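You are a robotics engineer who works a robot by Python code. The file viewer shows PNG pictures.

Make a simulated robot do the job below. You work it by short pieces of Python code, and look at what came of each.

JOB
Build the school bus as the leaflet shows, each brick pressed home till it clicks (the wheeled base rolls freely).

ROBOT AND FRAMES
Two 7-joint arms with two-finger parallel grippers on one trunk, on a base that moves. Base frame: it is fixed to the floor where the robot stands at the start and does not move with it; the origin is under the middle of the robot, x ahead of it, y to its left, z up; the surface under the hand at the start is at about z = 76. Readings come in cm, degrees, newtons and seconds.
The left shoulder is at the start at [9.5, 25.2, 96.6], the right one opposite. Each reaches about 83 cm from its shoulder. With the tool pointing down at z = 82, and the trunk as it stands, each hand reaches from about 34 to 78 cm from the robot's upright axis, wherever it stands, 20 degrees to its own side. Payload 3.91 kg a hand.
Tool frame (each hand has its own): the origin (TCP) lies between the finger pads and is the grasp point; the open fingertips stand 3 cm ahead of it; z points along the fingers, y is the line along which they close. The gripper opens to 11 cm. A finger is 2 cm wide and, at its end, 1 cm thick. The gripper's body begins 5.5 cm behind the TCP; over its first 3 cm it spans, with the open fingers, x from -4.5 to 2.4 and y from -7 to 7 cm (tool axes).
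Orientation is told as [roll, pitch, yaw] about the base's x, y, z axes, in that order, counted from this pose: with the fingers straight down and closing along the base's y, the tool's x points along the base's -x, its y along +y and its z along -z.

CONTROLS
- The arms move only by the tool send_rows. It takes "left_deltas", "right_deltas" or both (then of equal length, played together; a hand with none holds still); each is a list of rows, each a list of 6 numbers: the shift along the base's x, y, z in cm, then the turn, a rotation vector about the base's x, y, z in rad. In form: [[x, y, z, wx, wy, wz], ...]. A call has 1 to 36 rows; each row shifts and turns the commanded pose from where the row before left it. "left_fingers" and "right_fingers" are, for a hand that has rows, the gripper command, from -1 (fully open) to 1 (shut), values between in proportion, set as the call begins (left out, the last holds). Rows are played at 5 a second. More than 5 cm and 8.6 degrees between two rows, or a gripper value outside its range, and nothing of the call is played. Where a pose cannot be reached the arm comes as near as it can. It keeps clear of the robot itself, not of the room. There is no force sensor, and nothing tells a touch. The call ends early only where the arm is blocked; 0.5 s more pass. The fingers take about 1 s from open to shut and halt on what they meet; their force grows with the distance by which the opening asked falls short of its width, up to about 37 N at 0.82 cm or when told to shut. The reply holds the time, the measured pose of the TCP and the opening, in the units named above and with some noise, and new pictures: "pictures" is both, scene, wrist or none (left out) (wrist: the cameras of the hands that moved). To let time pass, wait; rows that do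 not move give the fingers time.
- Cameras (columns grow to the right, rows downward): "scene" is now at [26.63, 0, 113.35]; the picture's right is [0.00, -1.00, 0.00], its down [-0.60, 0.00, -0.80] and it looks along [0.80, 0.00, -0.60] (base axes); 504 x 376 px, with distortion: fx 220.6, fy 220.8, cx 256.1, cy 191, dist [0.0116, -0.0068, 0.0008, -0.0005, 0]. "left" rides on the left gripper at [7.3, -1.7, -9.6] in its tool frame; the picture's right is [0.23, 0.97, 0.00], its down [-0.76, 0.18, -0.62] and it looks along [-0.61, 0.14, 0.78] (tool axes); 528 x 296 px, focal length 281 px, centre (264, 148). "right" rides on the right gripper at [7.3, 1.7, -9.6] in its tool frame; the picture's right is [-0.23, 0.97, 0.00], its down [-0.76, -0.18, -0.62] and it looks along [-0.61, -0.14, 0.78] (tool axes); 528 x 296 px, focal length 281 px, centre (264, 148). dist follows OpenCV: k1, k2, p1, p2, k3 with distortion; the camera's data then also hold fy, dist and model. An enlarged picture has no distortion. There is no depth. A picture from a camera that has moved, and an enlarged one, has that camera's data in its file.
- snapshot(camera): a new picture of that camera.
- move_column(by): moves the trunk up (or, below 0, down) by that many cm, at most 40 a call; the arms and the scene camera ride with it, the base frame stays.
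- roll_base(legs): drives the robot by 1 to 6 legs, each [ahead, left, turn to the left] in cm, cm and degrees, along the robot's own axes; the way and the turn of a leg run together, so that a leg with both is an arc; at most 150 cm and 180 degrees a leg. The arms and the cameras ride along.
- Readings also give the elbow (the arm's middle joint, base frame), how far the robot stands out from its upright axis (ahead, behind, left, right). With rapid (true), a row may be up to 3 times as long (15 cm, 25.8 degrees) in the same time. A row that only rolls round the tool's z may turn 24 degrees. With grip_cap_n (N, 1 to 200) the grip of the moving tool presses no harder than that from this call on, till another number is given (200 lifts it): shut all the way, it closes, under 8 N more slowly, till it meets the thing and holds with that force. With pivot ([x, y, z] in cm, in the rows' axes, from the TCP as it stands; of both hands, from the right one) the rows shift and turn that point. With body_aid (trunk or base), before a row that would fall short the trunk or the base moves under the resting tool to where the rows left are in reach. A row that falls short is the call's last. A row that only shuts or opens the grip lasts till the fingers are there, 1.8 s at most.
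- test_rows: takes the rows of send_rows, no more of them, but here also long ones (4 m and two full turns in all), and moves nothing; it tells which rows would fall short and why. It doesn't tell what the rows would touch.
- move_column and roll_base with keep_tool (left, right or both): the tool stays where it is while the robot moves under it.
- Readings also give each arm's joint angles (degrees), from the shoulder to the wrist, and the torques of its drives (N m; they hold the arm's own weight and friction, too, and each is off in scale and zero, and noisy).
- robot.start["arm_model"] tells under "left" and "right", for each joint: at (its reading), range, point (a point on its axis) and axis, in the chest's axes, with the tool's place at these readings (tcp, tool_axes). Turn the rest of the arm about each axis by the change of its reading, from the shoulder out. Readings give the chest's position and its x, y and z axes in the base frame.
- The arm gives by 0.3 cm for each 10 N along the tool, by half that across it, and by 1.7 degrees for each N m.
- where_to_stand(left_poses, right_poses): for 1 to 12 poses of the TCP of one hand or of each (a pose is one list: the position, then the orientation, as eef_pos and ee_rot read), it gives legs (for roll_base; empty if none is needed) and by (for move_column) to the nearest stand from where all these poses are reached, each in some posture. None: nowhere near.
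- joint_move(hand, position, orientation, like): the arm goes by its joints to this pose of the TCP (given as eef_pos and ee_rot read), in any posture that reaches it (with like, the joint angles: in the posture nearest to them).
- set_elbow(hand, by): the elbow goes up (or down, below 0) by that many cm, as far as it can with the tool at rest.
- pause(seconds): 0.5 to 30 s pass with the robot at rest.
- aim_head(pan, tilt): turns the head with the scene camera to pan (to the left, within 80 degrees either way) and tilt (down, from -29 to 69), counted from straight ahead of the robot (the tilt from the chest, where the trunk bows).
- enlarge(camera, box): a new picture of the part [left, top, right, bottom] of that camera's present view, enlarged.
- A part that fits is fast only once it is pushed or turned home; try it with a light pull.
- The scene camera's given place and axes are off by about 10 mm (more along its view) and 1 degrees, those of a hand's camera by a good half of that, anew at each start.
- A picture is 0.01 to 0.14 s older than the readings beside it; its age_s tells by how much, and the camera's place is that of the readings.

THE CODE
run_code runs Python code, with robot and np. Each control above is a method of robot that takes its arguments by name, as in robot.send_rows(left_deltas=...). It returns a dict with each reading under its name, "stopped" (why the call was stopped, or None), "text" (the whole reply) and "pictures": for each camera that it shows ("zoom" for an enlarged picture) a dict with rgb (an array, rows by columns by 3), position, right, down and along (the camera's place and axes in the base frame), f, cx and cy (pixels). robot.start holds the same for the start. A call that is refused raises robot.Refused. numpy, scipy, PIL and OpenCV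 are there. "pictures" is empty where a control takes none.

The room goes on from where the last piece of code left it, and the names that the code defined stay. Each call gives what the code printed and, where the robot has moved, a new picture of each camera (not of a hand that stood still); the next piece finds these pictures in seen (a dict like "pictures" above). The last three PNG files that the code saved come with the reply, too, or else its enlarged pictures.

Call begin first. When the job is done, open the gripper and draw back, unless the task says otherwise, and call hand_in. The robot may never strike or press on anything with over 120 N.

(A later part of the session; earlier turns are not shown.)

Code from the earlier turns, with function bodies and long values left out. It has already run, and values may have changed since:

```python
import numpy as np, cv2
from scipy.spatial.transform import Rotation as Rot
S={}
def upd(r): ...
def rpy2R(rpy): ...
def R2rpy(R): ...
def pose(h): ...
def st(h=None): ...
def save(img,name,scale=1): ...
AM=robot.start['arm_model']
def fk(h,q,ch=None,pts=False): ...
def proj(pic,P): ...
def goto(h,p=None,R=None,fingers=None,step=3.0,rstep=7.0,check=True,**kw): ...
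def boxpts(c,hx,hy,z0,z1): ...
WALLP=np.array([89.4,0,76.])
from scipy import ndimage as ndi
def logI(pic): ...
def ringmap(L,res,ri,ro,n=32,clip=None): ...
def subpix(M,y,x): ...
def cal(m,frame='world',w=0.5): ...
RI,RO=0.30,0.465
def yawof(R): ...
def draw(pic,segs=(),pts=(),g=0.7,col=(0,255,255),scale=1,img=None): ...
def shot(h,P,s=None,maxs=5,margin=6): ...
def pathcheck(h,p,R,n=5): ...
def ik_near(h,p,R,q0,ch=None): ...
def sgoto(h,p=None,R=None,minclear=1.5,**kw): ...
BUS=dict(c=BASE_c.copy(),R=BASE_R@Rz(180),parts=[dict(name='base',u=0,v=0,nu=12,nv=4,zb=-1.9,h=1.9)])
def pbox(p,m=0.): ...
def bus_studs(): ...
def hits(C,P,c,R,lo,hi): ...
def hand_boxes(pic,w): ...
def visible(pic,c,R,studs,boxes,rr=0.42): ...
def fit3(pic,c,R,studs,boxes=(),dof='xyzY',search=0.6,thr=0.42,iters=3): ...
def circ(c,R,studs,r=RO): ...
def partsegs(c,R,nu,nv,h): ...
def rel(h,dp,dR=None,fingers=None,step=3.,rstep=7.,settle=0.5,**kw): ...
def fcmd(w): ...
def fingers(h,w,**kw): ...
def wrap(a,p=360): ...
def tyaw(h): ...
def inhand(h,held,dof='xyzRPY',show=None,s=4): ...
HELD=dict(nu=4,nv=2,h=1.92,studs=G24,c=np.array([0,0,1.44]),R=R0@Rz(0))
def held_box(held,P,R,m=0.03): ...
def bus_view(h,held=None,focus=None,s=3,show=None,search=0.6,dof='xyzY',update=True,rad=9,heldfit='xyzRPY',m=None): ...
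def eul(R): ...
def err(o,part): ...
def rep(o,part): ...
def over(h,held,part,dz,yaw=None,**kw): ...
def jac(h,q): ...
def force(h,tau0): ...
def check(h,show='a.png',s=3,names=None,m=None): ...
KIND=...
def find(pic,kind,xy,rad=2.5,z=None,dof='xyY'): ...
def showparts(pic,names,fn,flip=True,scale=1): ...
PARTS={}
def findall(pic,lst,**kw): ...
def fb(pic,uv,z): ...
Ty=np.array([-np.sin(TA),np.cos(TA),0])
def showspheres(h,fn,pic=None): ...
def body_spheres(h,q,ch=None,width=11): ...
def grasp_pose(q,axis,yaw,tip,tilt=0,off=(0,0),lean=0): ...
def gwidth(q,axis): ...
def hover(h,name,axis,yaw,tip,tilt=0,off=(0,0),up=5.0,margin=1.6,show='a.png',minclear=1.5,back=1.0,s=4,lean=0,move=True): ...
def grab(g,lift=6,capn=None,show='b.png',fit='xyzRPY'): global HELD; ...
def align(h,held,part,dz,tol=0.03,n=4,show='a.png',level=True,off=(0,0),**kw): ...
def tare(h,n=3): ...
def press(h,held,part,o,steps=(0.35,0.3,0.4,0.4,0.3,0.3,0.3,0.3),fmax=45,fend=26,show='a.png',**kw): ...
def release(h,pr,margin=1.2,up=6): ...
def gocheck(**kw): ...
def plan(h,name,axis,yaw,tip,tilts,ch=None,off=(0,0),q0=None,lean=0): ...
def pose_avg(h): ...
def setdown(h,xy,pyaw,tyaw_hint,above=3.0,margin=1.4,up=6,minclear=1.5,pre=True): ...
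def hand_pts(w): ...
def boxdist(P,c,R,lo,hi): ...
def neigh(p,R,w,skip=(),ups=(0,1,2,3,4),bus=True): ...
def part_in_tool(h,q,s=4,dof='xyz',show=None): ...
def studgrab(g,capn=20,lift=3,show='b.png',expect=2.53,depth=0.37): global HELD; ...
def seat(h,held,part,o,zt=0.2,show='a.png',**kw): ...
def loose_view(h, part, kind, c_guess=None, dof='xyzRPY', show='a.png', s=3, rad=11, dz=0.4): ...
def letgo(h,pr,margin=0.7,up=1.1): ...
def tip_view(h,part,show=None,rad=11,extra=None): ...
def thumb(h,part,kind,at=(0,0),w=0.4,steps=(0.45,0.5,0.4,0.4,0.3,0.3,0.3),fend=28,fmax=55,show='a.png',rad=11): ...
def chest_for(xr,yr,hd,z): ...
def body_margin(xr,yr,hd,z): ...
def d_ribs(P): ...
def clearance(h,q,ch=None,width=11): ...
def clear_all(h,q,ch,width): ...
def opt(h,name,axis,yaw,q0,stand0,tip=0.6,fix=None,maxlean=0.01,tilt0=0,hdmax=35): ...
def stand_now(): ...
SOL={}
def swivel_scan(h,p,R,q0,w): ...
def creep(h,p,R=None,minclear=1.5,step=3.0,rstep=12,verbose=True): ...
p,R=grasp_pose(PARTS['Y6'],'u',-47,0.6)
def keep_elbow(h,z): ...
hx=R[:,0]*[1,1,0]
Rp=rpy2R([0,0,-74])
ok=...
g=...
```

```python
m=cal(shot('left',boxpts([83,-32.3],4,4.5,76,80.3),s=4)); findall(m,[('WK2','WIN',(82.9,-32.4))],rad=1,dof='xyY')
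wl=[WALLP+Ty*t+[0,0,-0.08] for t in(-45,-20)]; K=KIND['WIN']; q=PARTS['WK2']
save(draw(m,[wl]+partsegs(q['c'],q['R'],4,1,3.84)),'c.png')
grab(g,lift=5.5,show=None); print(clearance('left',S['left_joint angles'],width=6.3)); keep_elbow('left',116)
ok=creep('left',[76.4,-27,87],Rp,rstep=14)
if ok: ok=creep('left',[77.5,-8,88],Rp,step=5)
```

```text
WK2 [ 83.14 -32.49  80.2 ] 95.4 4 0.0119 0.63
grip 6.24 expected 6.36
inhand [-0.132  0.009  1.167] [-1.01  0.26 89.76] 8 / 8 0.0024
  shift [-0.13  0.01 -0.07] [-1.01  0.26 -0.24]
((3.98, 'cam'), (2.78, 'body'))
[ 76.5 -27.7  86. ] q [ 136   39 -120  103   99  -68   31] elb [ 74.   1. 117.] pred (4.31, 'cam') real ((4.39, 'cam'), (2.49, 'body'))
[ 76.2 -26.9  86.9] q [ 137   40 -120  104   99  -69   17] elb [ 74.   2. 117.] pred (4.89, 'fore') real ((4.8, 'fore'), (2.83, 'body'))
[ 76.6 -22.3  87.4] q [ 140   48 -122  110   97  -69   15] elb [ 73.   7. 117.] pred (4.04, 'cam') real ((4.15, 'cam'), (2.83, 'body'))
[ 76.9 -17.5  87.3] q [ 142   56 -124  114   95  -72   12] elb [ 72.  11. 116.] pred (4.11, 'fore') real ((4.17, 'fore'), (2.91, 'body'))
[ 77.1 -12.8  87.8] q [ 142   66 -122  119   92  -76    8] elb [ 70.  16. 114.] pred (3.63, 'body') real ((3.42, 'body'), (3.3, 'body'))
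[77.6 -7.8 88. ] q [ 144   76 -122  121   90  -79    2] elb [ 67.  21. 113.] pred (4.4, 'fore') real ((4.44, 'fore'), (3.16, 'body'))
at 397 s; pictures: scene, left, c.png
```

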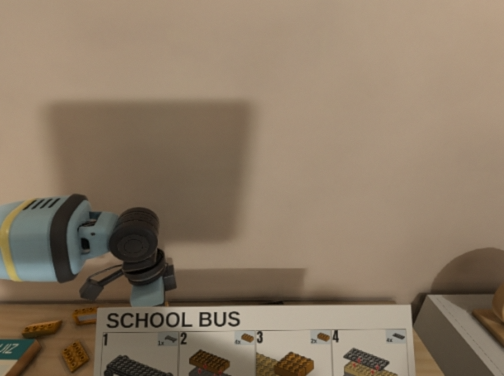

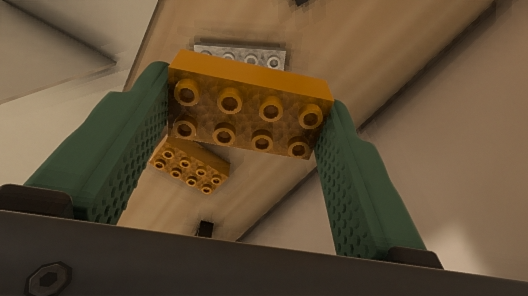

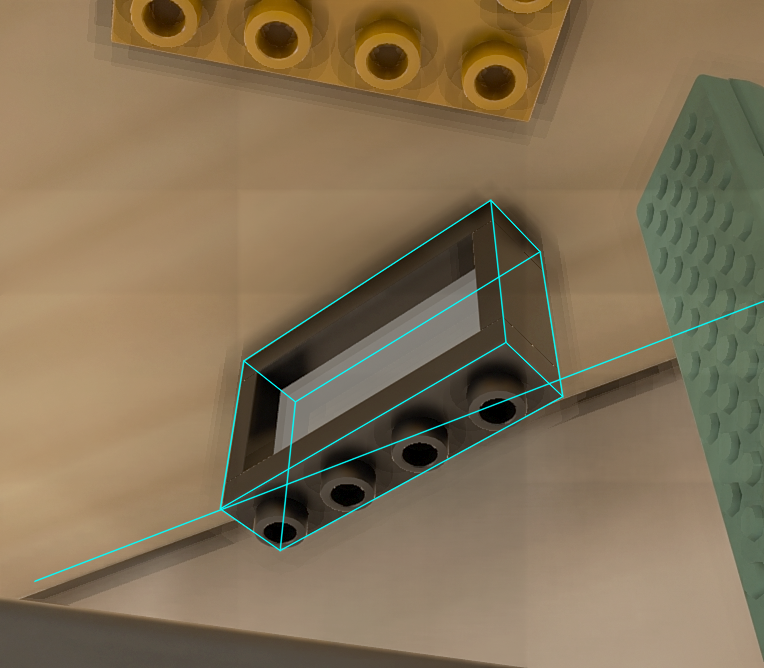

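```python
sgoto('left',[73,10,87],[0,0,-88]); st('left')
setdown('left',(71.5,16.0),0,-90); st('left')
PARTS['WK2']['c'][:2]-=[0.25,-0.1]
sd=stand_now()
for tip in(1.6,2.0,2.6):
    o=opt('left','WK2','u',5,[130,25,-125,90,90,-60,100],sd,fix=sd,tilt0=-20,tip=tip)
    o=opt('left','WK2','u',5,[130,25,-125,90,90,-60,100],sd,fix=sd,tilt0=-20,tip=tip,maxlean=10)
for t in(-15,-19,-23,-27):
    p,R=grasp_pose(PARTS['WK2'],'u',5,2.0,t); sc=swivel_scan('left',p,R,SOL['WK2','u'][0],7.6); print(t,[o for o in sc if 114<o[0]<118][:1])
```

```text
left [72.8, 9.96, 87.23] [0.4, 0.0, -87.9] w 6.24 q [141.2, 112.8, -113.5, 128.5, 81.2, -92.2, -38.3] elb [50.6, 31.23, 105.2]
t 398.6 stopped None
setdown F [ 0.2 -1.5  5.3]
left [71.48, 16.05, 85.37] [0.1, 0.9, -90.0] w 7.66 q [135.4, 121.7, -106.9, 126.2, 80.5, -91.7, -52.2] elb [45.39, 32.21, 104.24]
t 404.3 stopped None
left WK2 u 5 ok m 2.0 stand [ 22.1 -17.8 -32.5 110. ] tilt -24 lean 0 q [ 129.   28. -122.   96.   71.  -69.  112.] ((1.99, 'fore'), (1.96, 'finger'))
left WK2 u 5 ok m 2.0 stand [ 22.1 -17.8 -32.5 110. ] tilt -22 lean 10 q [ 127.   35. -118.  101.   64.  -63.  116.] ((2.02, 'upper'), (1.97, 'finger'))
left WK2 u 5 ok m 2.0 stand [ 22.1 -17.8 -32.5 110. ] tilt -24 lean 0 q [ 129.   28. -121.   96.   71.  -70.  112.] ((2.0, 'fore'), (1.96, 'finger'))
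left WK2 u 5 ok m 2.0 stand [ 22.1 -17.8 -32.5 110. ] tilt -22 lean 10 q [ 128.   35. -119.  101.   65.  -62.  116.] ((2.02, 'fore'), (1.97, 'finger'))
left WK2 u 5 ok m 2.0 stand [ 22.1 -17.8 -32.5 110. ] tilt -24 lean 0 q [ 136.   24. -130.   96.   77.  -63.  114.] ((2.0, 'fore'), (1.96, 'finger'))
left WK2 u 5 ok m 2.0 stand [ 22.1 -17.8 -32.5 110. ] tilt -22 lean 8 q [ 133.   31. -125.  101.   70.  -61.  117.] ((2.03, 'fore'), (1.96, 'finger'))
-15 [(np.float64(114.4), 0.53, ((3.61, 'upper'), (0.53, 'body')), array([ 134.,   26., -127.,   91.,   86.,  -62.,  103.]))]
-19 [(np.float64(115.0), 1.22, ((3.0, 'fore'), (1.22, 'body')), array([ 135.,   25., -129.,   93.,   82.,  -62.,  108.]))]
-23 [(np.float64(115.4), 1.9, ((1.99, 'fore'), (1.9, 'body')), array([ 136.,   24., -131.,   95.,   77.,  -62.,  113.]))]
-27 [(np.float64(115.6), 1.0, ((1.0, 'fore'), (1.98, 'finger')), array([ 136.,   23., -132.,   97.,   73.,  -63.,  118.]))]
at 404 s; pictures: scene, left
```

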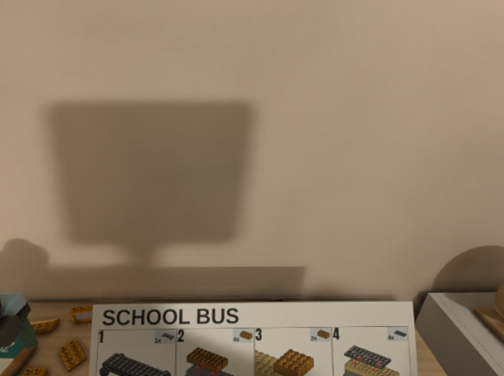

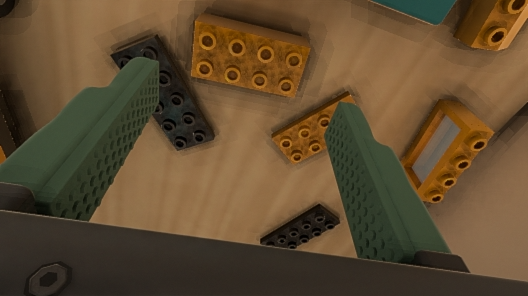

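```python
sgoto('left',[77,0,89],Rp,fingers=fcmd(7.6)); keep_elbow('left',112); st('left')
ok=creep('left',[77.2,-13,88.5],Rp,step=5); keep_elbow('left',116)
if ok: ok=creep('left',[76.5,-28,88],Rp,step=5); keep_elbow('left',116.5)
p,R=grasp_pose(PARTS['WK2'],'u',5,2.0,-21); print(p,R2rpy(R))
if ok: ok=creep('left',[77.5,-30,87],rpy2R([0,0,5.5]),rstep=20); keep_elbow('left',116.5)
if ok: ok=creep('left',p+[-0.6,0,4.2],R,step=2,rstep=7)
if ok:
    upd(robot.pause(seconds=0.5)); g=hover('left','WK2','u',5,2.0,tilt=-21,move=False); print(neigh(g['p'],g['R'],7.6))
```

```text
elbow -> [60.96, 26.42, 111.53] ((5.27, 'body'), (4.38, 'body'))
left [77.0, 0.15, 88.95] [-0.3, 0.2, -73.9] w 7.66 q [45.8, 94.5, -21.1, 123.5, 90.8, -83.3, -9.5] elb [60.96, 26.42, 111.53]
t 409.4 stopped None
[77.1 -4.4 88.9] q [  53   74  -18  123   81 -103   -4] elb [ 64.  23. 101.] pred (4.29, 'body') real ((4.41, 'body'), (3.81, 'body'))
[77.2 -8.6 88.6] q [  69   69  -34  122   79 -104    1] elb [ 66.  20. 100.] pred (2.22, 'fore') real ((2.73, 'fore'), (3.48, 'body'))
would be close ((1.04, 'fore'), (3.05, 'body')) [ 77.2 -13.   88.5]
 elbow -> [67.35, 19.39, 115.37] ((4.58, 'body'), (3.51, 'body'))
[ 82.00284919 -32.47847803  81.07910923] [-3.97569335e-16 -2.10000000e+01  5.37483931e+00]
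at 415 s; pictures: scene, left
```

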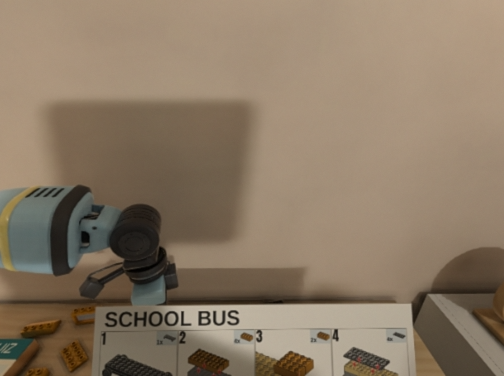

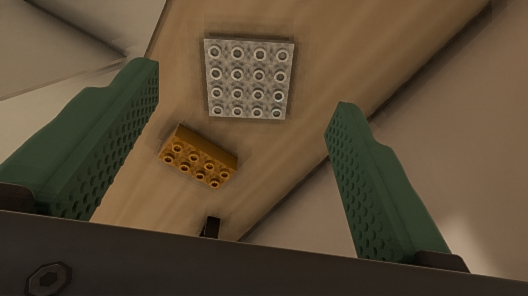

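```python
st('left')
ok=creep('left',[77.2,-13,88.5],Rp,step=2.5); keep_elbow('left',116)
if ok: ok=creep('left',[76.5,-28,88],Rp,step=4); keep_elbow('left',116.5)
if ok: ok=creep('left',[77.5,-30,87],rpy2R([0,0,5.5]),rstep=20); keep_elbow('left',116.5)
if ok: ok=creep('left',p+[-0.6,0,4.2],R,step=2,rstep=7)
if ok:
    upd(robot.pause(seconds=0.5)); g=hover('left','WK2','u',5,2.0,tilt=-21,move=False); print(neigh(g['p'],g['R'],7.6))
```

```text
left [77.18, -8.53, 88.54] [0.4, 0.0, -74.2] w 7.66 q [159.5, 71.3, -139.1, 121.6, 94.0, -74.3, 2.9] elb [67.35, 19.39, 115.37]
t 414.6 stopped None
[ 77.  -10.8  88.5] q [ 155   67 -135  120   95  -73    6] elb [ 69.  17. 116.] pred (4.24, 'finger') real ((4.16, 'finger'), (3.36, 'body'))
[ 77.2 -12.9  88.7] q [ 152   64 -131  118   97  -73    7] elb [ 70.  16. 116.] pred (3.77, 'body') real ((3.84, 'body'), (3.02, 'body'))
[ 77.1 -16.8  88.4] q [ 141   59 -120  115   95  -75   11] elb [ 72.  13. 115.] pred (4.12, 'cam') real ((4.27, 'cam'), (2.79, 'body'))
[ 76.8 -20.5  88.3] q [ 139   53 -118  112   96  -74   14] elb [ 73.   9. 115.] pred (4.32, 'cam') real ((4.31, 'cam'), (2.81, 'body'))
[ 76.7 -24.   88.2] q [ 137   47 -116  108   97  -74   16] elb [ 74.   5. 115.] pred (4.52, 'cam') real ((4.48, 'cam'), (2.66, 'body'))
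[ 76.4 -28.1  88.1] q [ 136   40 -116  103   99  -73   18] elb [ 74.   1. 116.] pred (4.71, 'cam') real ((4.49, 'cam'), (2.66, 'body'))
[ 76.8 -28.5  87.7] q [ 135   38 -116  101   99  -72   37] elb [ 74.   1. 116.] pred (3.2, 'cam') real ((3.38, 'cam'), (2.28, 'body'))
[ 77.  -29.1  87.6] q [ 137   37 -118  100  101  -70   56] elb [ 74.   0. 116.] pred (2.55, 'cam') real ((2.53, 'cam'), (2.84, 'body'))
[ 77.1 -29.7  87.3] q [ 137   36 -118   99  101  -70   76] elb [ 74.  -1. 116.] pred (2.67, 'cam') real ((2.59, 'cam'), (4.12, 'body'))
[ 77.6 -29.9  86.9] q [ 137   35 -120   98  101  -69   94] elb [ 74.  -1. 116.] pred (3.61, 'cam') real ((3.61, 'cam'), (3.52, 'body'))
[ 78.9 -30.8  86.5] q [ 137   33 -121   98   95  -68   99] elb [ 74.  -2. 117.] pred (4.58, 'cam') real ((4.41, 'cam'), (3.07, 'body'))
[ 80.  -31.4  85.8] q [ 137   30 -124   98   88  -67  104] elb [ 73.  -4. 117.] pred (4.15, 'fore') real ((4.1, 'fore'), (2.75, 'body'))
[ 81.5 -32.5  85.2] q [ 137   27 -125   97   81  -67  109] elb [ 74.  -5. 117.] pred (3.22, 'fore') real ((3.23, 'fore'), (2.13, 'body'))
WK2 at [ 83.14 -32.17  80.31] 95.48 4 / 4 0.0031 moved [0.25 0.23 0.11]
path [(2.66, 'fore'), (1.33, 'body')]
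{'WK2': 0.6}
at 428 s; pictures: scene, left, a.png
```

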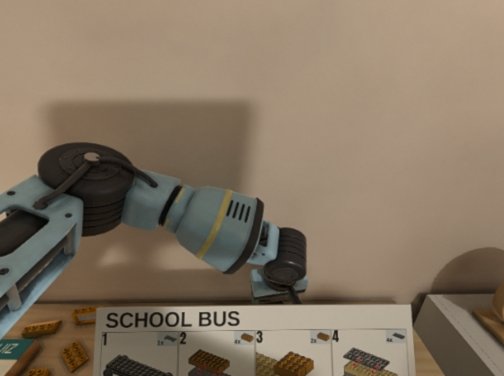

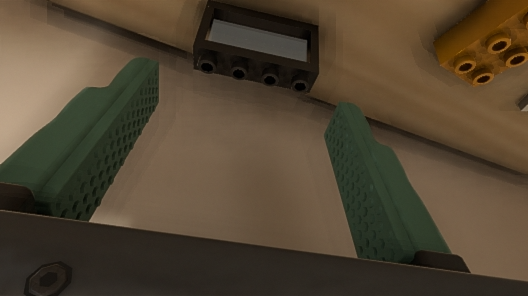

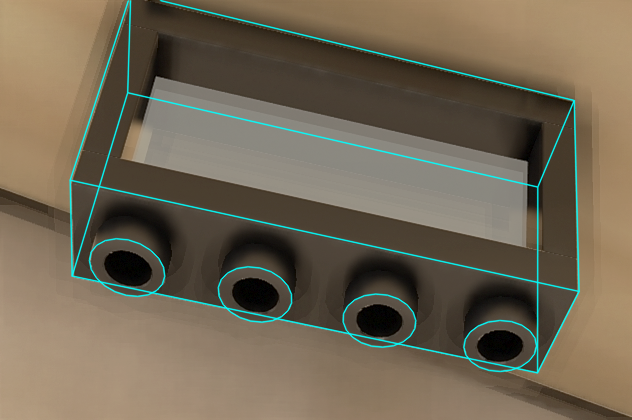

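```python
g['p'],g['R']=grasp_pose(g['q'],'u',5,1.9,-22); print(pathcheck('left',g['p'],g['R'])[0])
grab(g,lift=2.0,show='b.png',fit='xyz'); print(clearance('left',S['left_joint angles'],width=6.3)); keep_elbow('left',116.5)
ok=creep('left',[81,-32,85.6],R,step=2)
if ok: ok=creep('left',[77.5,-30,87.8],rpy2R([0,0,5.5]),step=2,rstep=7)
if ok: keep_elbow('left',116.5); ok=creep('left',[76.5,-28,89],Rp,rstep=20,minclear=1.3)
if ok: keep_elbow('left',116.5); ok=creep('left',[77.4,-8,89.5],Rp,step=4)
```

```text
[(2.4, 'fore'), (1.5, 'body')]
grip 6.27 expected 6.36
inhand [-0.623  0.002  1.228] [22.  0. 90.] 4 / 4 0.0056
  shift [-0.05  0.    0.16] [0. 0. 0.]
((2.71, 'fore'), (1.47, 'body'))
 elbow -> [73.64, -6.54, 116.47] ((2.76, 'fore'), (1.47, 'body'))
[ 81.5 -32.3  84.4] q [ 135   28 -124   97   78  -68  110] elb [ 74.  -6. 116.] pred (2.89, 'fore') real ((2.74, 'fore'), (2.12, 'body'))
[ 81.  -31.8  85.4] q [ 136   29 -123   99   79  -68  110] elb [ 74.  -4. 117.] pred (3.05, 'fore') real ((3.02, 'fore'), (2.52, 'body'))
[ 79.9 -31.5  86.2] q [ 137   31 -123   98   88  -68  104] elb [ 74.  -4. 117.] pred (4.05, 'fore') real ((4.19, 'fore'), (2.85, 'body'))
[ 78.7 -30.6  87.3] q [ 137   34 -120   98   95  -69   99] elb [ 74.  -2. 117.] pred (4.08, 'cam') real ((4.05, 'cam'), (3.2, 'body'))
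[ 77.6 -30.   87.8] q [ 136   36 -118   97  101  -71   94] elb [ 74.  -1. 116.] pred (3.22, 'cam') real ((3.42, 'cam'), (3.41, 'body'))
[ 77.2 -29.4  88. ] q [ 135   37 -116   99  100  -72   76] elb [ 74.  -0. 116.] pred (2.42, 'cam') real ((2.41, 'cam'), (4.0, 'body'))
[ 77.1 -29.1  88.4] q [ 137   38 -115  100  101  -73   55] elb [ 74.   1. 116.] pred (2.27, 'cam') real ((2.34, 'cam'), (2.6, 'body'))
[ 76.8 -28.4  88.7] q [ 136   40 -113  102   99  -75   36] elb [ 74.   1. 115.] pred (2.92, 'cam') real ((2.89, 'cam'), (2.22, 'body'))
[ 76.6 -28.   89. ] q [ 138   40 -113  103  100  -76   17] elb [ 74.   2. 115.] pred (4.31, 'cam') real ((4.41, 'cam'), (2.3, 'body'))
 elbow -> [74.07, 1.58, 116.09] ((4.33, 'cam'), (2.45, 'body'))
[ 76.6 -24.8  89.3] q [ 139   46 -116  108   99  -75   16] elb [ 74.   5. 116.] pred (4.21, 'cam') real ((3.94, 'cam'), (2.76, 'body'))
[ 76.9 -21.2  89.1] q [ 140   52 -116  111   98  -76   14] elb [ 73.   8. 115.] pred (4.05, 'cam') real ((4.1, 'cam'), (2.67, 'body'))
[ 76.9 -18.1  89.1] q [ 143   57 -120  115   96  -76   13] elb [ 72.  11. 115.] pred (3.88, 'cam') real ((3.77, 'cam'), (2.99, 'body'))
[ 77.2 -14.5  89.4] q [ 144   63 -120  118   95  -78    9] elb [ 71.  15. 115.] pred (3.72, 'cam') real ((3.72, 'cam'), (2.96, 'body'))
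[ 77.4 -11.5  89.3] q [ 145   69 -120  119   94  -80    6] elb [ 69.  17. 114.] pred (3.88, 'cam') real ((3.98, 'cam'), (3.03, 'body'))
[77.3 -7.9 89.4] q [ 146   76 -120  121   93  -83    2] elb [ 67.  21. 112.] pred (4.32, 'body') real ((4.2, 'body'), (3.41, 'body'))
at 448 s; pictures: scene, left, b.png
```

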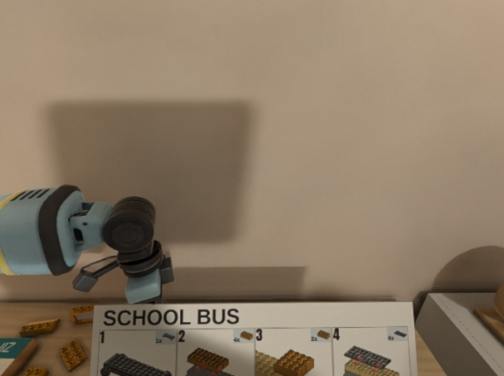

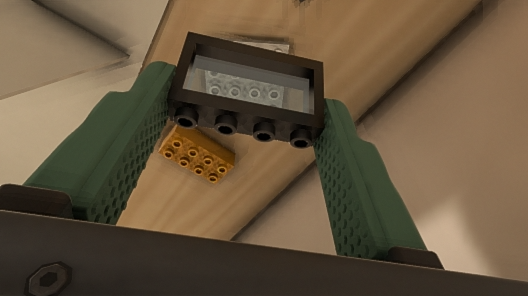

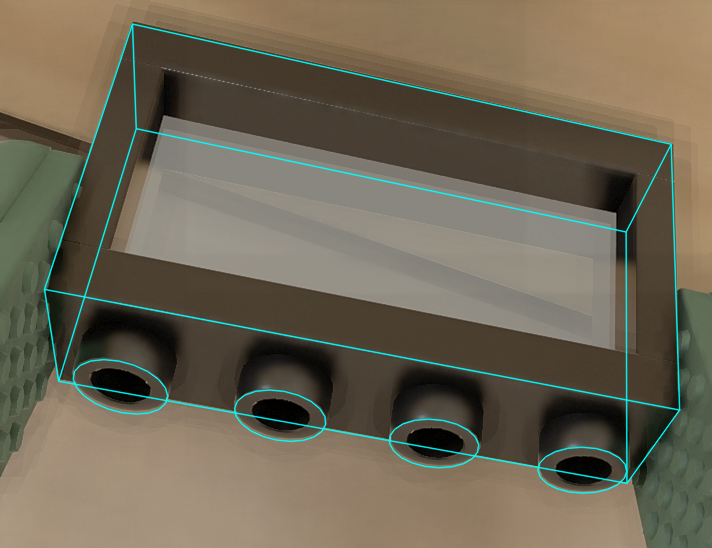

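```python
sgoto('left',[74,2,88.5],Rp); st('left')
setdown('left',(71.5,3.0),0,-90,up=6.5); st('left')
m=cal(shot('left',boxpts([71.5,3],4,2,76,80.3),s=3)); findall(m,[('WK2','WIN',(71.5,3))],rad=1); showparts(m,['WK2'],'b.png')
sgoto('left',[76,0,89],Rp,fingers=fcmd(4.5)); st('left')
ok=creep('left',[77.2,-8.5,88.5],Rp,step=3); st('left')
```

```text
left [73.96, 1.81, 88.63] [0.0, 0.0, -73.8] w 6.27 q [146.0, 98.4, -116.2, 129.9, 86.7, -91.6, -9.1] elb [58.24, 28.51, 107.1]
t 449.7 stopped None
setdown F [ 2.2 -2.9  2.3]
left [71.54, 4.2, 87.36] [-0.5, -22.1, -89.8] w 7.66 q [142.0, 116.5, -112.5, 129.5, 96.3, -77.9, -44.3] elb [48.82, 31.53, 103.24]
t 455.7 stopped None
WK2 [71.4   3.06 80.2 ] -0.7 3 0.022 0.69
left [76.14, -0.26, 89.01] [0.4, 0.1, -74.0] w 4.48 q [138.2, 92.0, -109.3, 125.7, 88.3, -89.2, -7.7] elb [60.61, 26.67, 108.54]
t 456.9 stopped None
[76.4 -3.  88.8] q [ 137   86 -110  124   89  -87   -4] elb [ 63.  25. 110.] pred (4.07, 'body') real ((4.03, 'body'), (4.63, 'body'))
[76.8 -5.7 88.8] q [ 135   81 -110  123   89  -85    0] elb [ 65.  23. 111.] pred (4.07, 'body') real ((4.0, 'body'), (4.09, 'body'))
[77.3 -8.4 88.3] q [ 133   76 -110  121   89  -82    2] elb [ 67.  20. 112.] pred (4.12, 'fore') real ((4.23, 'fore'), (3.33, 'body'))
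left [77.33, -8.42, 88.29] [-0.2, -0.2, -74.0] w 4.48 q [133.3, 76.0, -110.3, 120.8, 89.4, -82.0, 2.5] elb [67.24, 20.39, 111.54]
t 459.2 stopped None
at 459 s; pictures: scene, left, b.png
```

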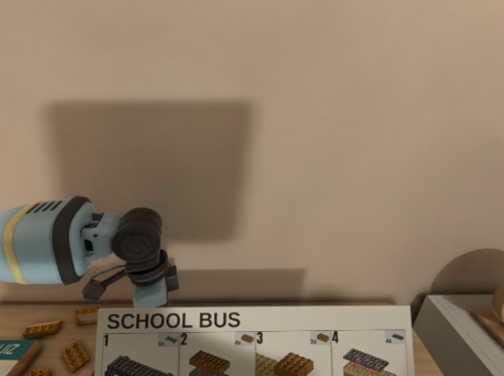

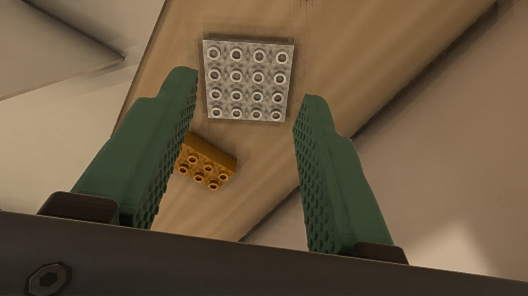

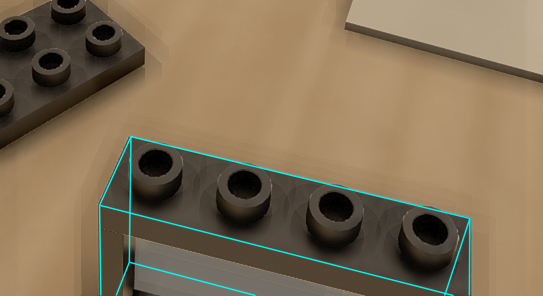

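```python
keep_elbow('left',114.5)
p,R=grasp_pose(PARTS['Y5'],'v',-11,0.8)
ok=creep('left',[77.3,-21,87],Rp,step=3.5); keep_elbow('left',116)
if ok: ok=creep('left',[77.4,-20.5,84.8],R,rstep=16); keep_elbow('left',116.5)
if ok:
    upd(robot.pause(seconds=0.5)); g=hover('left','Y5','v',-11,0.8,move=False); print(neigh(g['p'],g['R'],S['left_grip_width']))
```

```text
elbow -> [67.58, 20.16, 113.92] ((4.47, 'fore'), (3.34, 'body'))
[ 77.3 -11.7  88.2] q [ 145   69 -123  120   93  -77    6] elb [ 69.  17. 114.] pred (3.95, 'body') real ((3.97, 'fore'), (3.05, 'body'))
[ 77.2 -14.7  87.5] q [ 142   63 -122  117   94  -75    9] elb [ 71.  15. 114.] pred (3.64, 'fore') real ((3.63, 'fore'), (2.73, 'body'))
[ 77.3 -17.8  87.4] q [ 140   57 -120  114   95  -74   12] elb [ 72.  12. 115.] pred (4.07, 'fore') real ((4.06, 'fore'), (2.52, 'body'))
[ 77.2 -21.   86.9] q [ 138   51 -120  110   96  -72   14] elb [ 73.   8. 115.] pred (4.47, 'fore') real ((4.53, 'fore'), (2.25, 'body'))
 elbow -> [73.22, 7.89, 116.11] ((4.71, 'fore'), (2.2, 'body'))
[ 77.3 -21.   86.4] q [ 140   50 -124  110   96  -69   29] elb [ 73.   8. 116.] pred (3.04, 'cam') real ((3.02, 'cam'), (2.22, 'body'))
[ 77.3 -20.7  86. ] q [ 139   50 -123  110   96  -69   45] elb [ 73.   8. 116.] pred (2.26, 'cam') real ((2.22, 'cam'), (2.68, 'body'))
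[ 77.4 -20.7  85.2] q [ 140   50 -125  110   96  -68   60] elb [ 73.   8. 116.] pred (2.78, 'cam') real ((2.8, 'cam'), (3.54, 'body'))
[ 77.5 -20.6  84.9] q [ 139   51 -123  110   95  -69   76] elb [ 73.   8. 115.] pred (3.39, 'cam') real ((3.4, 'cam'), (4.66, 'wrist'))
 elbow -> [73.41, 7.3, 116.62] ((3.39, 'cam'), (4.65, 'wrist'))
Y5 at [ 77.82 -20.47  78.33] 168.69 8 / 8 0.0036 moved [ 0.14 -0.01  0.05]
path [(3.11, 'fore'), (4.31, 'wrist')]
{'Y5': 0.64, 'W1': 1.26}
at 471 s; pictures: scene, left, a.png
```

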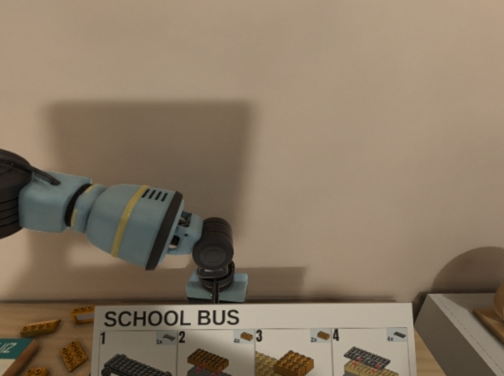

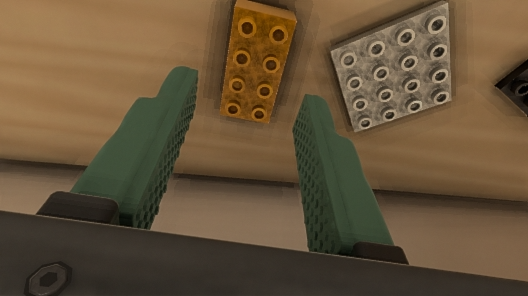

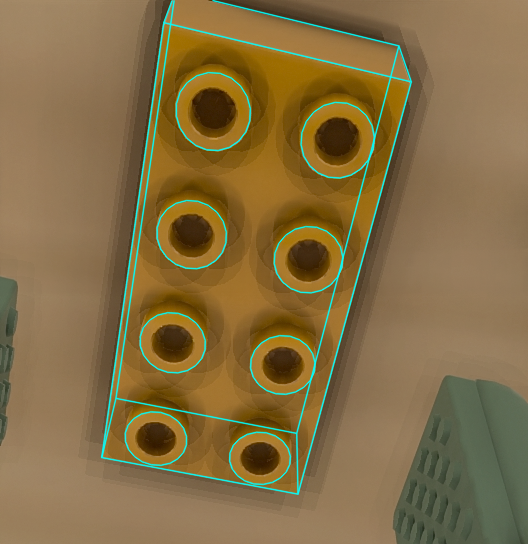

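```python
grab(g,lift=4.5,show=None); keep_elbow('left',116)
ok=creep('left',[77.4,-21,85.5],Rp,rstep=16,verbose=False)
if ok: ok=creep('left',[77.4,-8,88],Rp,step=3.5,verbose=False)
if ok: ok=creep('left',[76.5,-2,94],Rp,step=3.5,verbose=False)
st('left')
if ok:
    r=upd(robot.roll_base(legs=[[-3.0,-1.6,0],[0,0,32.3],[0,15.5,0]])); print(S['robot x, y, heading'],r['stopped'],[l for l in r['text'].split('\n') if 'short' in l or 'bump' in l]); st('left'); print(S['chest position'])
    upd(robot.aim_head(pan=10,tilt=50))
```

```text
grip 3.08 expected 3.16
inhand [0.032 0.008 1.505] [1.3000e-01 4.1000e-01 1.7937e+02] 8 / 8 0.0054
  shift [0.03 0.01 0.07] [ 0.13  0.41 -0.63]
 elbow -> [73.32, 7.74, 115.12] ((3.83, 'fore'), (4.39, 'wrist'))
left [76.53, -1.93, 94.1] [0.0, -0.1, -74.0] w 3.08 q [151.4, 87.9, -115.0, 124.1, 94.4, -94.4, -5.5] elb [62.61, 25.41, 110.38]
t 486.4 stopped None
[18.67, -2.63, -0.2] None []
left [56.43, 40.18, 94.03] [0.3, -0.1, -42.4] w 3.08 q [151.3, 87.9, -115.0, 124.3, 94.1, -94.3, -5.8] elb [29.88, 55.88, 110.42]
t 490.5 stopped None
[23.97, -2.37, 110.32]
at 492 s; pictures: scene, right, left, 1228_zoom.png, 1229_zoom.png, 1230_zoom.png
```

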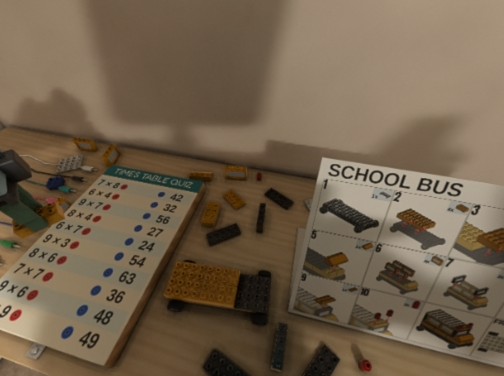

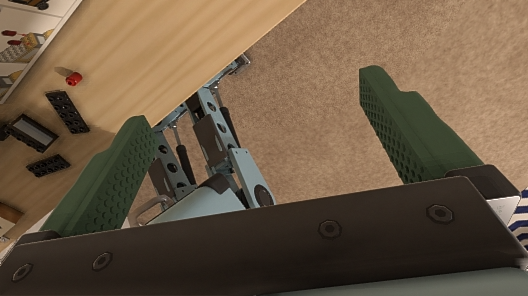

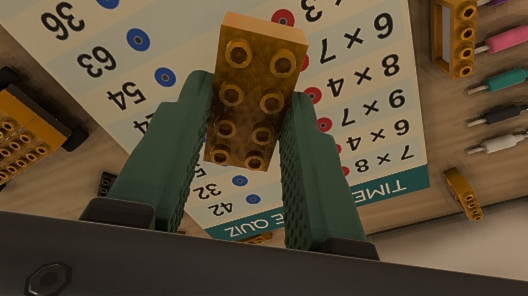

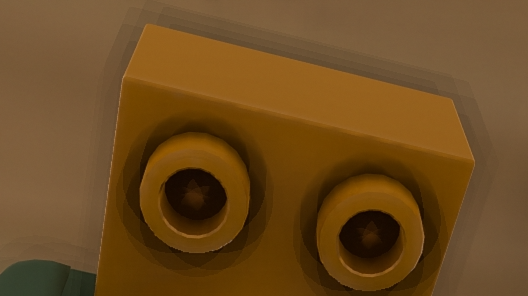

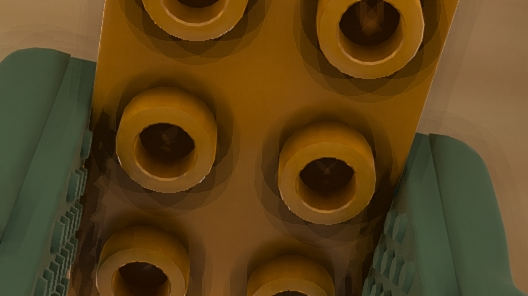

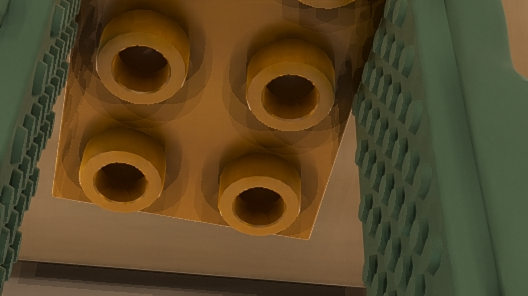

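```python
PE=dict(name='E',u=8,v=0,nu=4,nv=2,zb=0,h=1.92)
sgoto('left',[58,22,93],[0,0,-70]); st('left')
def relocate(held=HELD,xy=(-3.5,5),dz=10,yaw=-88):
    zt=max(p['zb']+p['h'] for p in BUS['parts'])
    sgoto('left',BUS['c']+[xy[0],xy[1],zt+dz],[0,0,yaw]); upd(robot.pause(seconds=0.5))
    o=bus_view('left',held,None,show='b.png',search=0.7,heldfit=None); print('bus',o['c'].round(2),round(yawof(o['R']),2),o['i']['n'],'/',o['i']['nv'],o['i']['rms'])
relocate(HELD,xy=(-0.5,12),dz=8)
over('left',HELD,PE,3.6,yaw=-90); upd(robot.pause(seconds=0.5)); st('left')
o=align('left',HELD,PE,2.7,off=(0.15,0),tol=0.08,rad=11)
rel('left',[0,0,-1.5],step=0.5)
o=align('left',HELD,PE,0.7,off=(0.03,0),tol=0.05,rad=11)
```

```text
left [57.75, 21.98, 92.94] [-0.1, 0.3, -69.8] w 3.08 q [141.1, 58.4, -108.6, 130.8, 97.8, -82.7, 0.6] elb [44.7, 49.73, 115.57]
t 493.7 stopped None
bus [53.41  8.41 79.53] -89.64 15 / 15 0.0112
left [51.97, 2.05, 86.56] [0.1, 0.0, -88.8] w 3.08 q [130.8, 19.1, -105.8, 128.0, 89.9, -74.5, 18.8] elb [57.82, 31.16, 113.76]
t 497.5 stopped None
err uvz [ 0.128 -0.252  3.573] rpy [ 0.14 -0.48  0.04] | bus [53.72  8.56 79.54] -89.6 5 / 5 0.0086 | held [0.022 0.009 1.515] 8 w 3.08
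err uvz [0.039 0.034 2.603] rpy [ 0.27 -0.41 -0.08] | bus [53.68  8.51 79.57] -89.54 3 / 3 0.013 | held [0.024 0.01  1.512] 8 w 3.08
err uvz [ 0.165 -0.042  2.699] rpy [ 0.38 -0.45  0.02] | bus [53.73  8.45 79.55] -89.66 4 / 4 0.0069 | held [0.022 0.01  1.516] 8 w 3.08
err uvz [ 0.153 -0.017  1.137] rpy [ 0.25 -0.33 -0.04] | bus [53.73  8.45 79.72] -89.61 4 / 4 0.0046 | held [0.022 0.01  1.512] 8 w 3.08
err uvz [0.041 0.01  0.679] rpy [ 0.19 -0.31  0.04] | bus [53.7   8.51 79.56] -89.67 3 / 3 0.0004 | held [0.022 0.01  1.511] 8 w 3.08
at 503 s; pictures: scene, left, b.png, a.png
```

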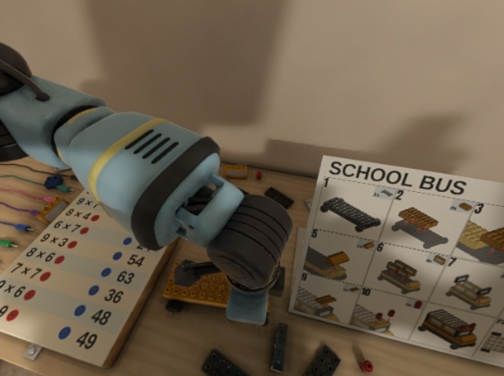

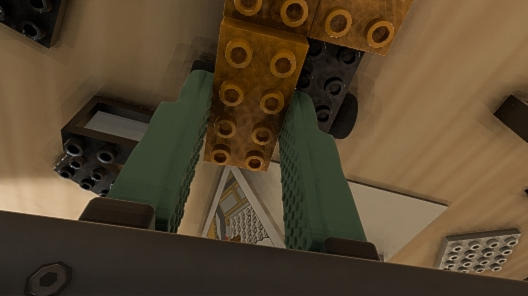

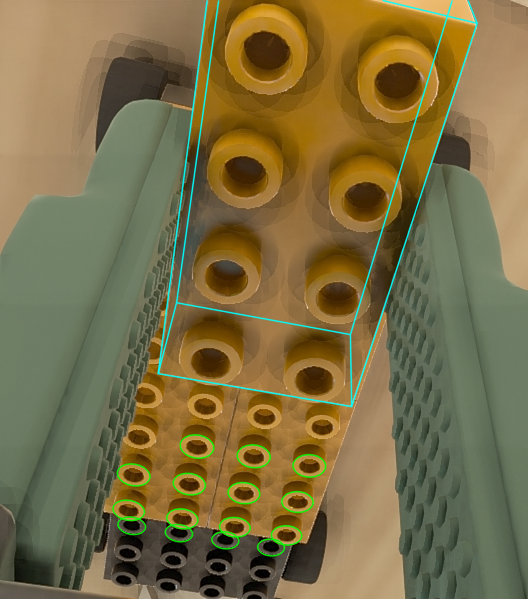

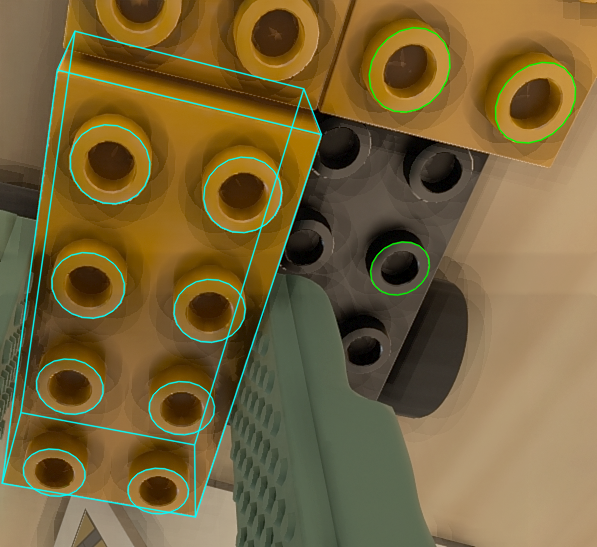

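```python
pr=press('left',HELD,PE,o,rad=11,show=None)
if pr['ok']:
    release('left',pr); BUS['parts'].append(PE); PARTS['Y5']['placed']=True; gocheck(show='b.png',names=['base','C','D','E'])
    sgoto('left',[70.5,16,89],[0,0,-45])
    g=hover('left','Y6','v',0,1.92+0.06,margin=0.8); st('left')
    studgrab(g,lift=1.0,show='c.png')
```

```text
cmd 0.33 F [-0.7 -0.2  0.9] err uvz [-0.001 -0.017  0.359] rpy [ 0.23 -0.35 -0.08] | bus [53.67  8.46 79.65] -89.51 4 / 4 0.0028 | held [0.018 0.009 1.516] 8 w 3.08
cmd 0.03 F [-0.3 -0.6  7. ] err uvz [-0.002 -0.019  0.336] rpy [ 0.31 -0.32 -0.07] | bus [53.68  8.43 79.65] -89.52 4 / 4 0.0029 | held [0.019 0.009 1.513] 8 w 3.08
cmd -0.37 F [-0.7  0.9 18.3] err uvz [-0.003 -0.024  0.276] rpy [ 0.57 -0.39 -0.09] | bus [53.74  8.29 79.58] -89.57 4 / 4 0.0044 | held [0.019 0.009 1.514] 8 w 3.08
cmd -0.77 F [ 0.   1.  21.2] err uvz [ 0.    -0.022 -0.   ] rpy [ 0.52 -0.3  -0.1 ] | bus [53.71  8.32 79.62] -89.54 4 / 4 0.0041 | held [0.016 0.01  1.514] 8 w 3.08
cmd -1.07 F [-0.1  0.6 26.4] err uvz [-0.003 -0.024  0.008] rpy [ 0.35 -0.2  -0.13] | bus [53.71  8.28 79.61] -89.52 4 / 4 0.0044 | held [0.016 0.01  1.512] 8 w 3.08
F [0.6 1.4 3.7]
bus [53.47  8.54 79.56] [ -0.11   0.26 -89.56] 44 / 44 0.0046
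   base [-0.073 -0.015  0.079] 0.07 6 0.0033
   C [ 0.001  0.002 -0.001] 0.01 8 0.0032
   D [-0.002  0.001 -0.002] -0.01 8 0.0016
   E [ 0.002 -0.004 -0.004] 0.01 8 0.0027
Y6 at [71.38 16.13 78.34] -0.69 8 / 8 0.0033 moved [-0.12  0.13  0.06]
path [(15.59, 'body'), (13.82, 'wrist')]
left [70.68, 15.93, 86.0] [0.1, 0.1, -0.2] w 3.92 q [127.5, 37.1, -108.9, 100.0, 93.8, -75.0, 61.4] elb [54.08, 40.67, 112.81]
t 518.4 stopped None
 pre [-0.104 -0.132  3.196] 8
 pre [0.022 0.096 2.584] 8
grip 2.51
inhand [0.004 0.011 2.649] [-0.23 -0.75 -0.99] 8 / 8 0.0173
  shift [-0.02 -0.09  0.07] [-0.23 -0.75 -0.99]
at 524 s; pictures: scene, left, b.png, a.png, c.png
```

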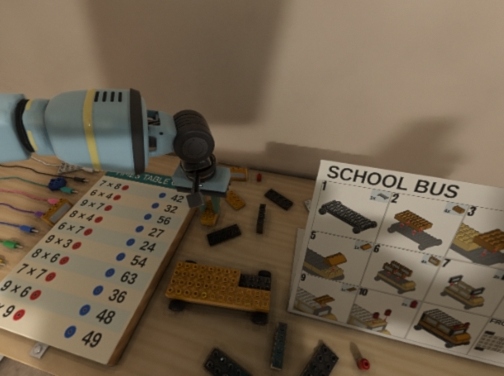

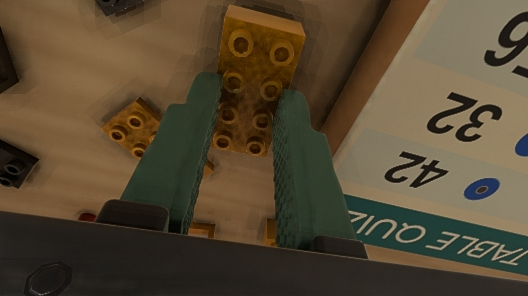

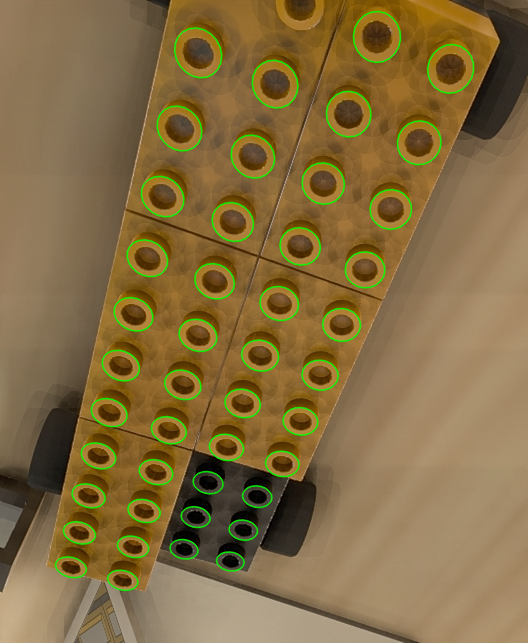

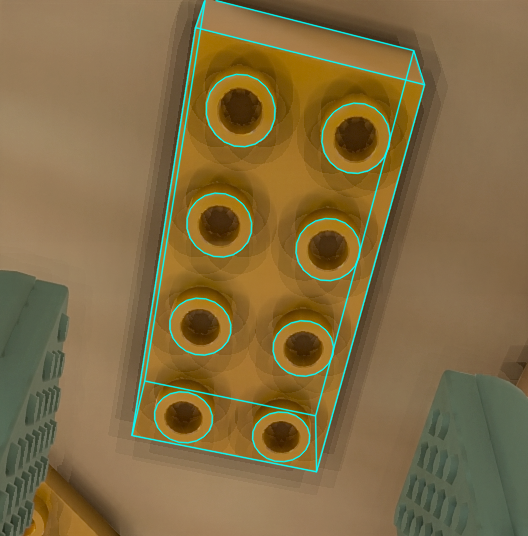

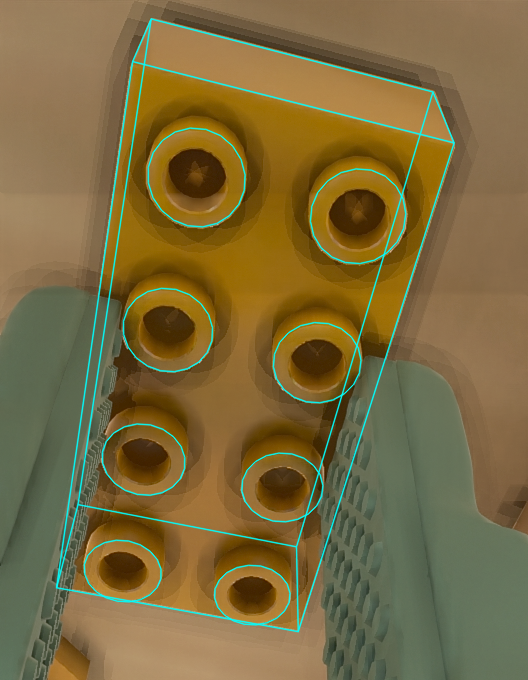

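```python
rel('left',[0,0,7.5],step=1.2)
PF=dict(name='F',u=8,v=2,nu=4,nv=2,zb=0,h=1.92)
sgoto('left',[60,10,89],[0,0,-60],step=2.5)
over('left',HELD,PF,3.6,yaw=-90,step=2,rstep=6); upd(robot.pause(seconds=0.5)); st('left')
o=align('left',HELD,PF,2.7,off=(0.17,0.17),tol=0.08,rad=11)
rel('left',[0,0,-1.4],step=0.4)
o=align('left',HELD,PF,0.7,off=(0.035,0.035),tol=0.045,rad=11,n=5)
pr=seat('left',HELD,PF,o,rad=11)
```

```text
left [54.89, 2.18, 87.57] [0.5, 0.8, -88.3] w 2.5 q [127.4, 20.5, -104.4, 122.4, 89.8, -77.1, 12.9] elb [57.76, 31.56, 114.02]
t 530.7 stopped None
err uvz [-0.072 -0.295  3.511] rpy [0.38 0.24 0.16] | bus [53.58  8.52 79.56] -89.42 2 / 2 0.0 | held [0.015 0.011 2.617] 8 w 2.5
Traceback (most recent call last):
  File "code90", line 6, in <module>
    o=align('left',HELD,PF,2.7,off=(0.17,0.17),tol=0.08,rad=11)
  File "code53", line 7, in align
    if o['i']['n']<3: raise RuntimeError('bus fit poor')
                      ^^^^^^^^^^^^^^^^^^^^^^^^^^^^^^^^^^
RuntimeError: bus fit poor
at 531 s; pictures: scene, left, a.png
```

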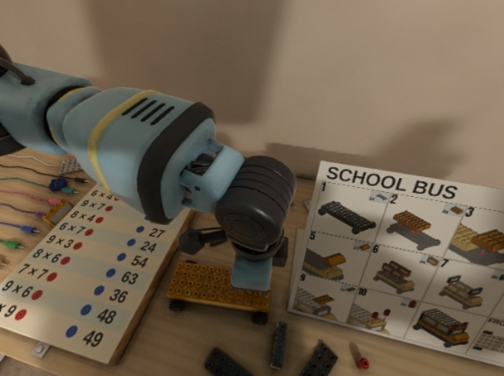

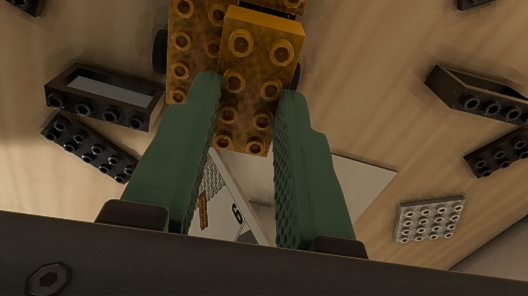

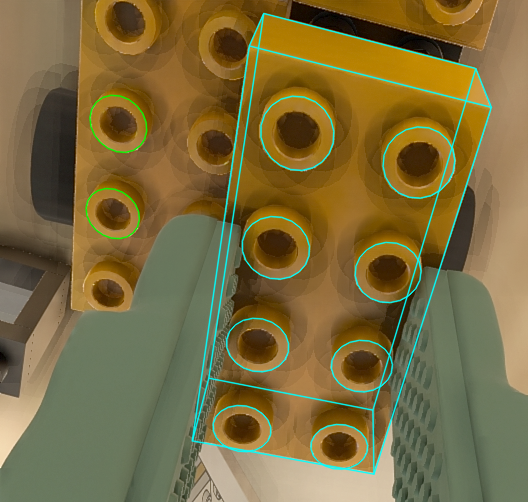

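```python
def visible(pic,c,R,studs,boxes,rr=0.3):
    ok=np.ones(len(studs),bool); H,W=pic['rgb'].shape[:2]
    for d in([rr,0,0],[-rr,0,0],[0,rr,0],[0,-rr,0],[0,0,0]):
        P=c+(studs+d)@R.T; uv=proj(pic,P); ok&=(uv[:,0]>0)&(uv[:,0]<W)&(uv[:,1]>0)&(uv[:,1]<H)
        for b in boxes: ok&=~hits(pic['position'],P,*b)
    return ok
def hand_boxes(pic,w):
    P,R=pic['P'],pic['R']; w=w/2; B=[]
    for s in(-1,1):
        B.append((P,R,(-1,min(s*w,s*(w+.95)),-6),(.95,max(s*w,s*(w+.95)),2.95)))
        B.append((P,R,(-1,min(s*w,s*(w+1.55)),-6),(1,max(s*w,s*(w+1.55)),0.1)))
    B.append((P,R,(-4.5,-8,-8.5),(2.4,8,-5.5)))
    return B
def ortho(pic,o,ex,ey,x0,x1,y0,y1,res=0.02,img=None):
    xs=np.arange(x0,x1,res); ys=np.arange(y0,y1,res); X,Y=np.meshgrid(xs,ys)
    P=np.array(o)+X.reshape(-1,1)*np.array(ex)+Y.reshape(-1,1)*np.array(ey)
    uv=proj(pic,P)-0.5; mode=cv2.BORDER_CONSTANT if img is None else cv2.BORDER_REPLICATE
    img=pic['rgb'] if img is None else img
    return cv2.remap(img,uv[:,0].reshape(X.shape).astype(np.float32),uv[:,1].reshape(X.shape).astype(np.float32),cv2.INTER_CUBIC,borderMode=mode),xs,ys
def detect(pic,c,R,studs,search=0.5,res=0.015,thr=0.42):
    lo=studs.min(0)-search-0.8; hi=studs.max(0)+search+0.8
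    L,xs,ys=ortho(pic,c+R[:,2]*studs[0,2],R[:,0],R[:,1],lo[0],hi[0],lo[1],hi[1],res,img=logI(pic))
    M=ringmap(L,res,RI,RO); n=int(search/res)
    ix=np.round((studs[:,0]-lo[0])/res).astype(int); iy=np.round((studs[:,1]-lo[1])/res).astype(int)
    Mm=ndi.maximum_filter(M,7)
    acc=sum(np.clip(Mm[y-n:y+n+1,x-n:x+n+1],0,None)**2 for x,y in zip(ix,iy)); dy,dx=np.array(np.unravel_index(acc.argmax(),acc.shape))-n
    k=int(0.16/res); idx=[];P=[];sc=[]
    for i,(x,y) in enumerate(zip(ix+dx,iy+dy)):
        a=M[y-k:y+k+1,x-k:x+k+1]; yy,xx=np.unravel_index(a.argmax(),a.shape)
        if a.max()>thr and 0<yy<2*k and 0<xx<2*k:
            sx,sy=subpix(M,y-k+yy,x-k+xx); idx.append(i); P.append([lo[0]+sx*res,lo[1]+sy*res,studs[i,2]]); sc.append(a.max())
    if not idx: return np.array([],int),np.zeros((0,2)),np.array([])
    uv=proj(pic,c+np.array(P)@R.T); H,W=pic['rgb'].shape[:2]
    mg=0.25*pic['f']/np.linalg.norm(c+studs.mean(0)@R.T-pic['position'])
    ok=(uv[:,0]>mg)&(uv[:,0]<W-mg)&(uv[:,1]>mg)&(uv[:,1]<H-mg)
    return np.array(idx)[ok],uv[ok],np.array(sc)[ok]
o=align('left',HELD,PF,2.7,off=(0.17,0.17),tol=0.08,rad=11,show='b.png')
rel('left',[0,0,-1.4],step=0.4)
o=align('left',HELD,PF,0.7,off=(0.035,0.035),tol=0.045,rad=11,n=5)
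```

```text
err uvz [-0.066 -0.302  3.488] rpy [0.3  0.18 0.16] | bus [53.6   8.52 79.58] -89.47 3 / 3 0.001 | held [0.012 0.011 2.621] 8 w 2.5
err uvz [0.147 0.241 2.727] rpy [0.13 0.11 0.18] | bus [53.72  8.48 79.58] -89.53 4 / 4 0.0044 | held [0.007 0.012 2.631] 8 w 2.5
err uvz [0.151 0.259 1.438] rpy [0.27 0.28 0.26] | bus [53.66  8.46 79.59] -89.63 5 / 5 0.0042 | held [0.01  0.011 2.623] 8 w 2.5
err uvz [0.073 0.056 0.611] rpy [ 0.2   0.16 -0.26] | bus [53.67  8.47 79.6 ] -89.66 5 / 5 0.009 | held [0.004 0.012 2.632] 8 w 2.5
at 536 s; pictures: scene, left, b.png, a.png
```

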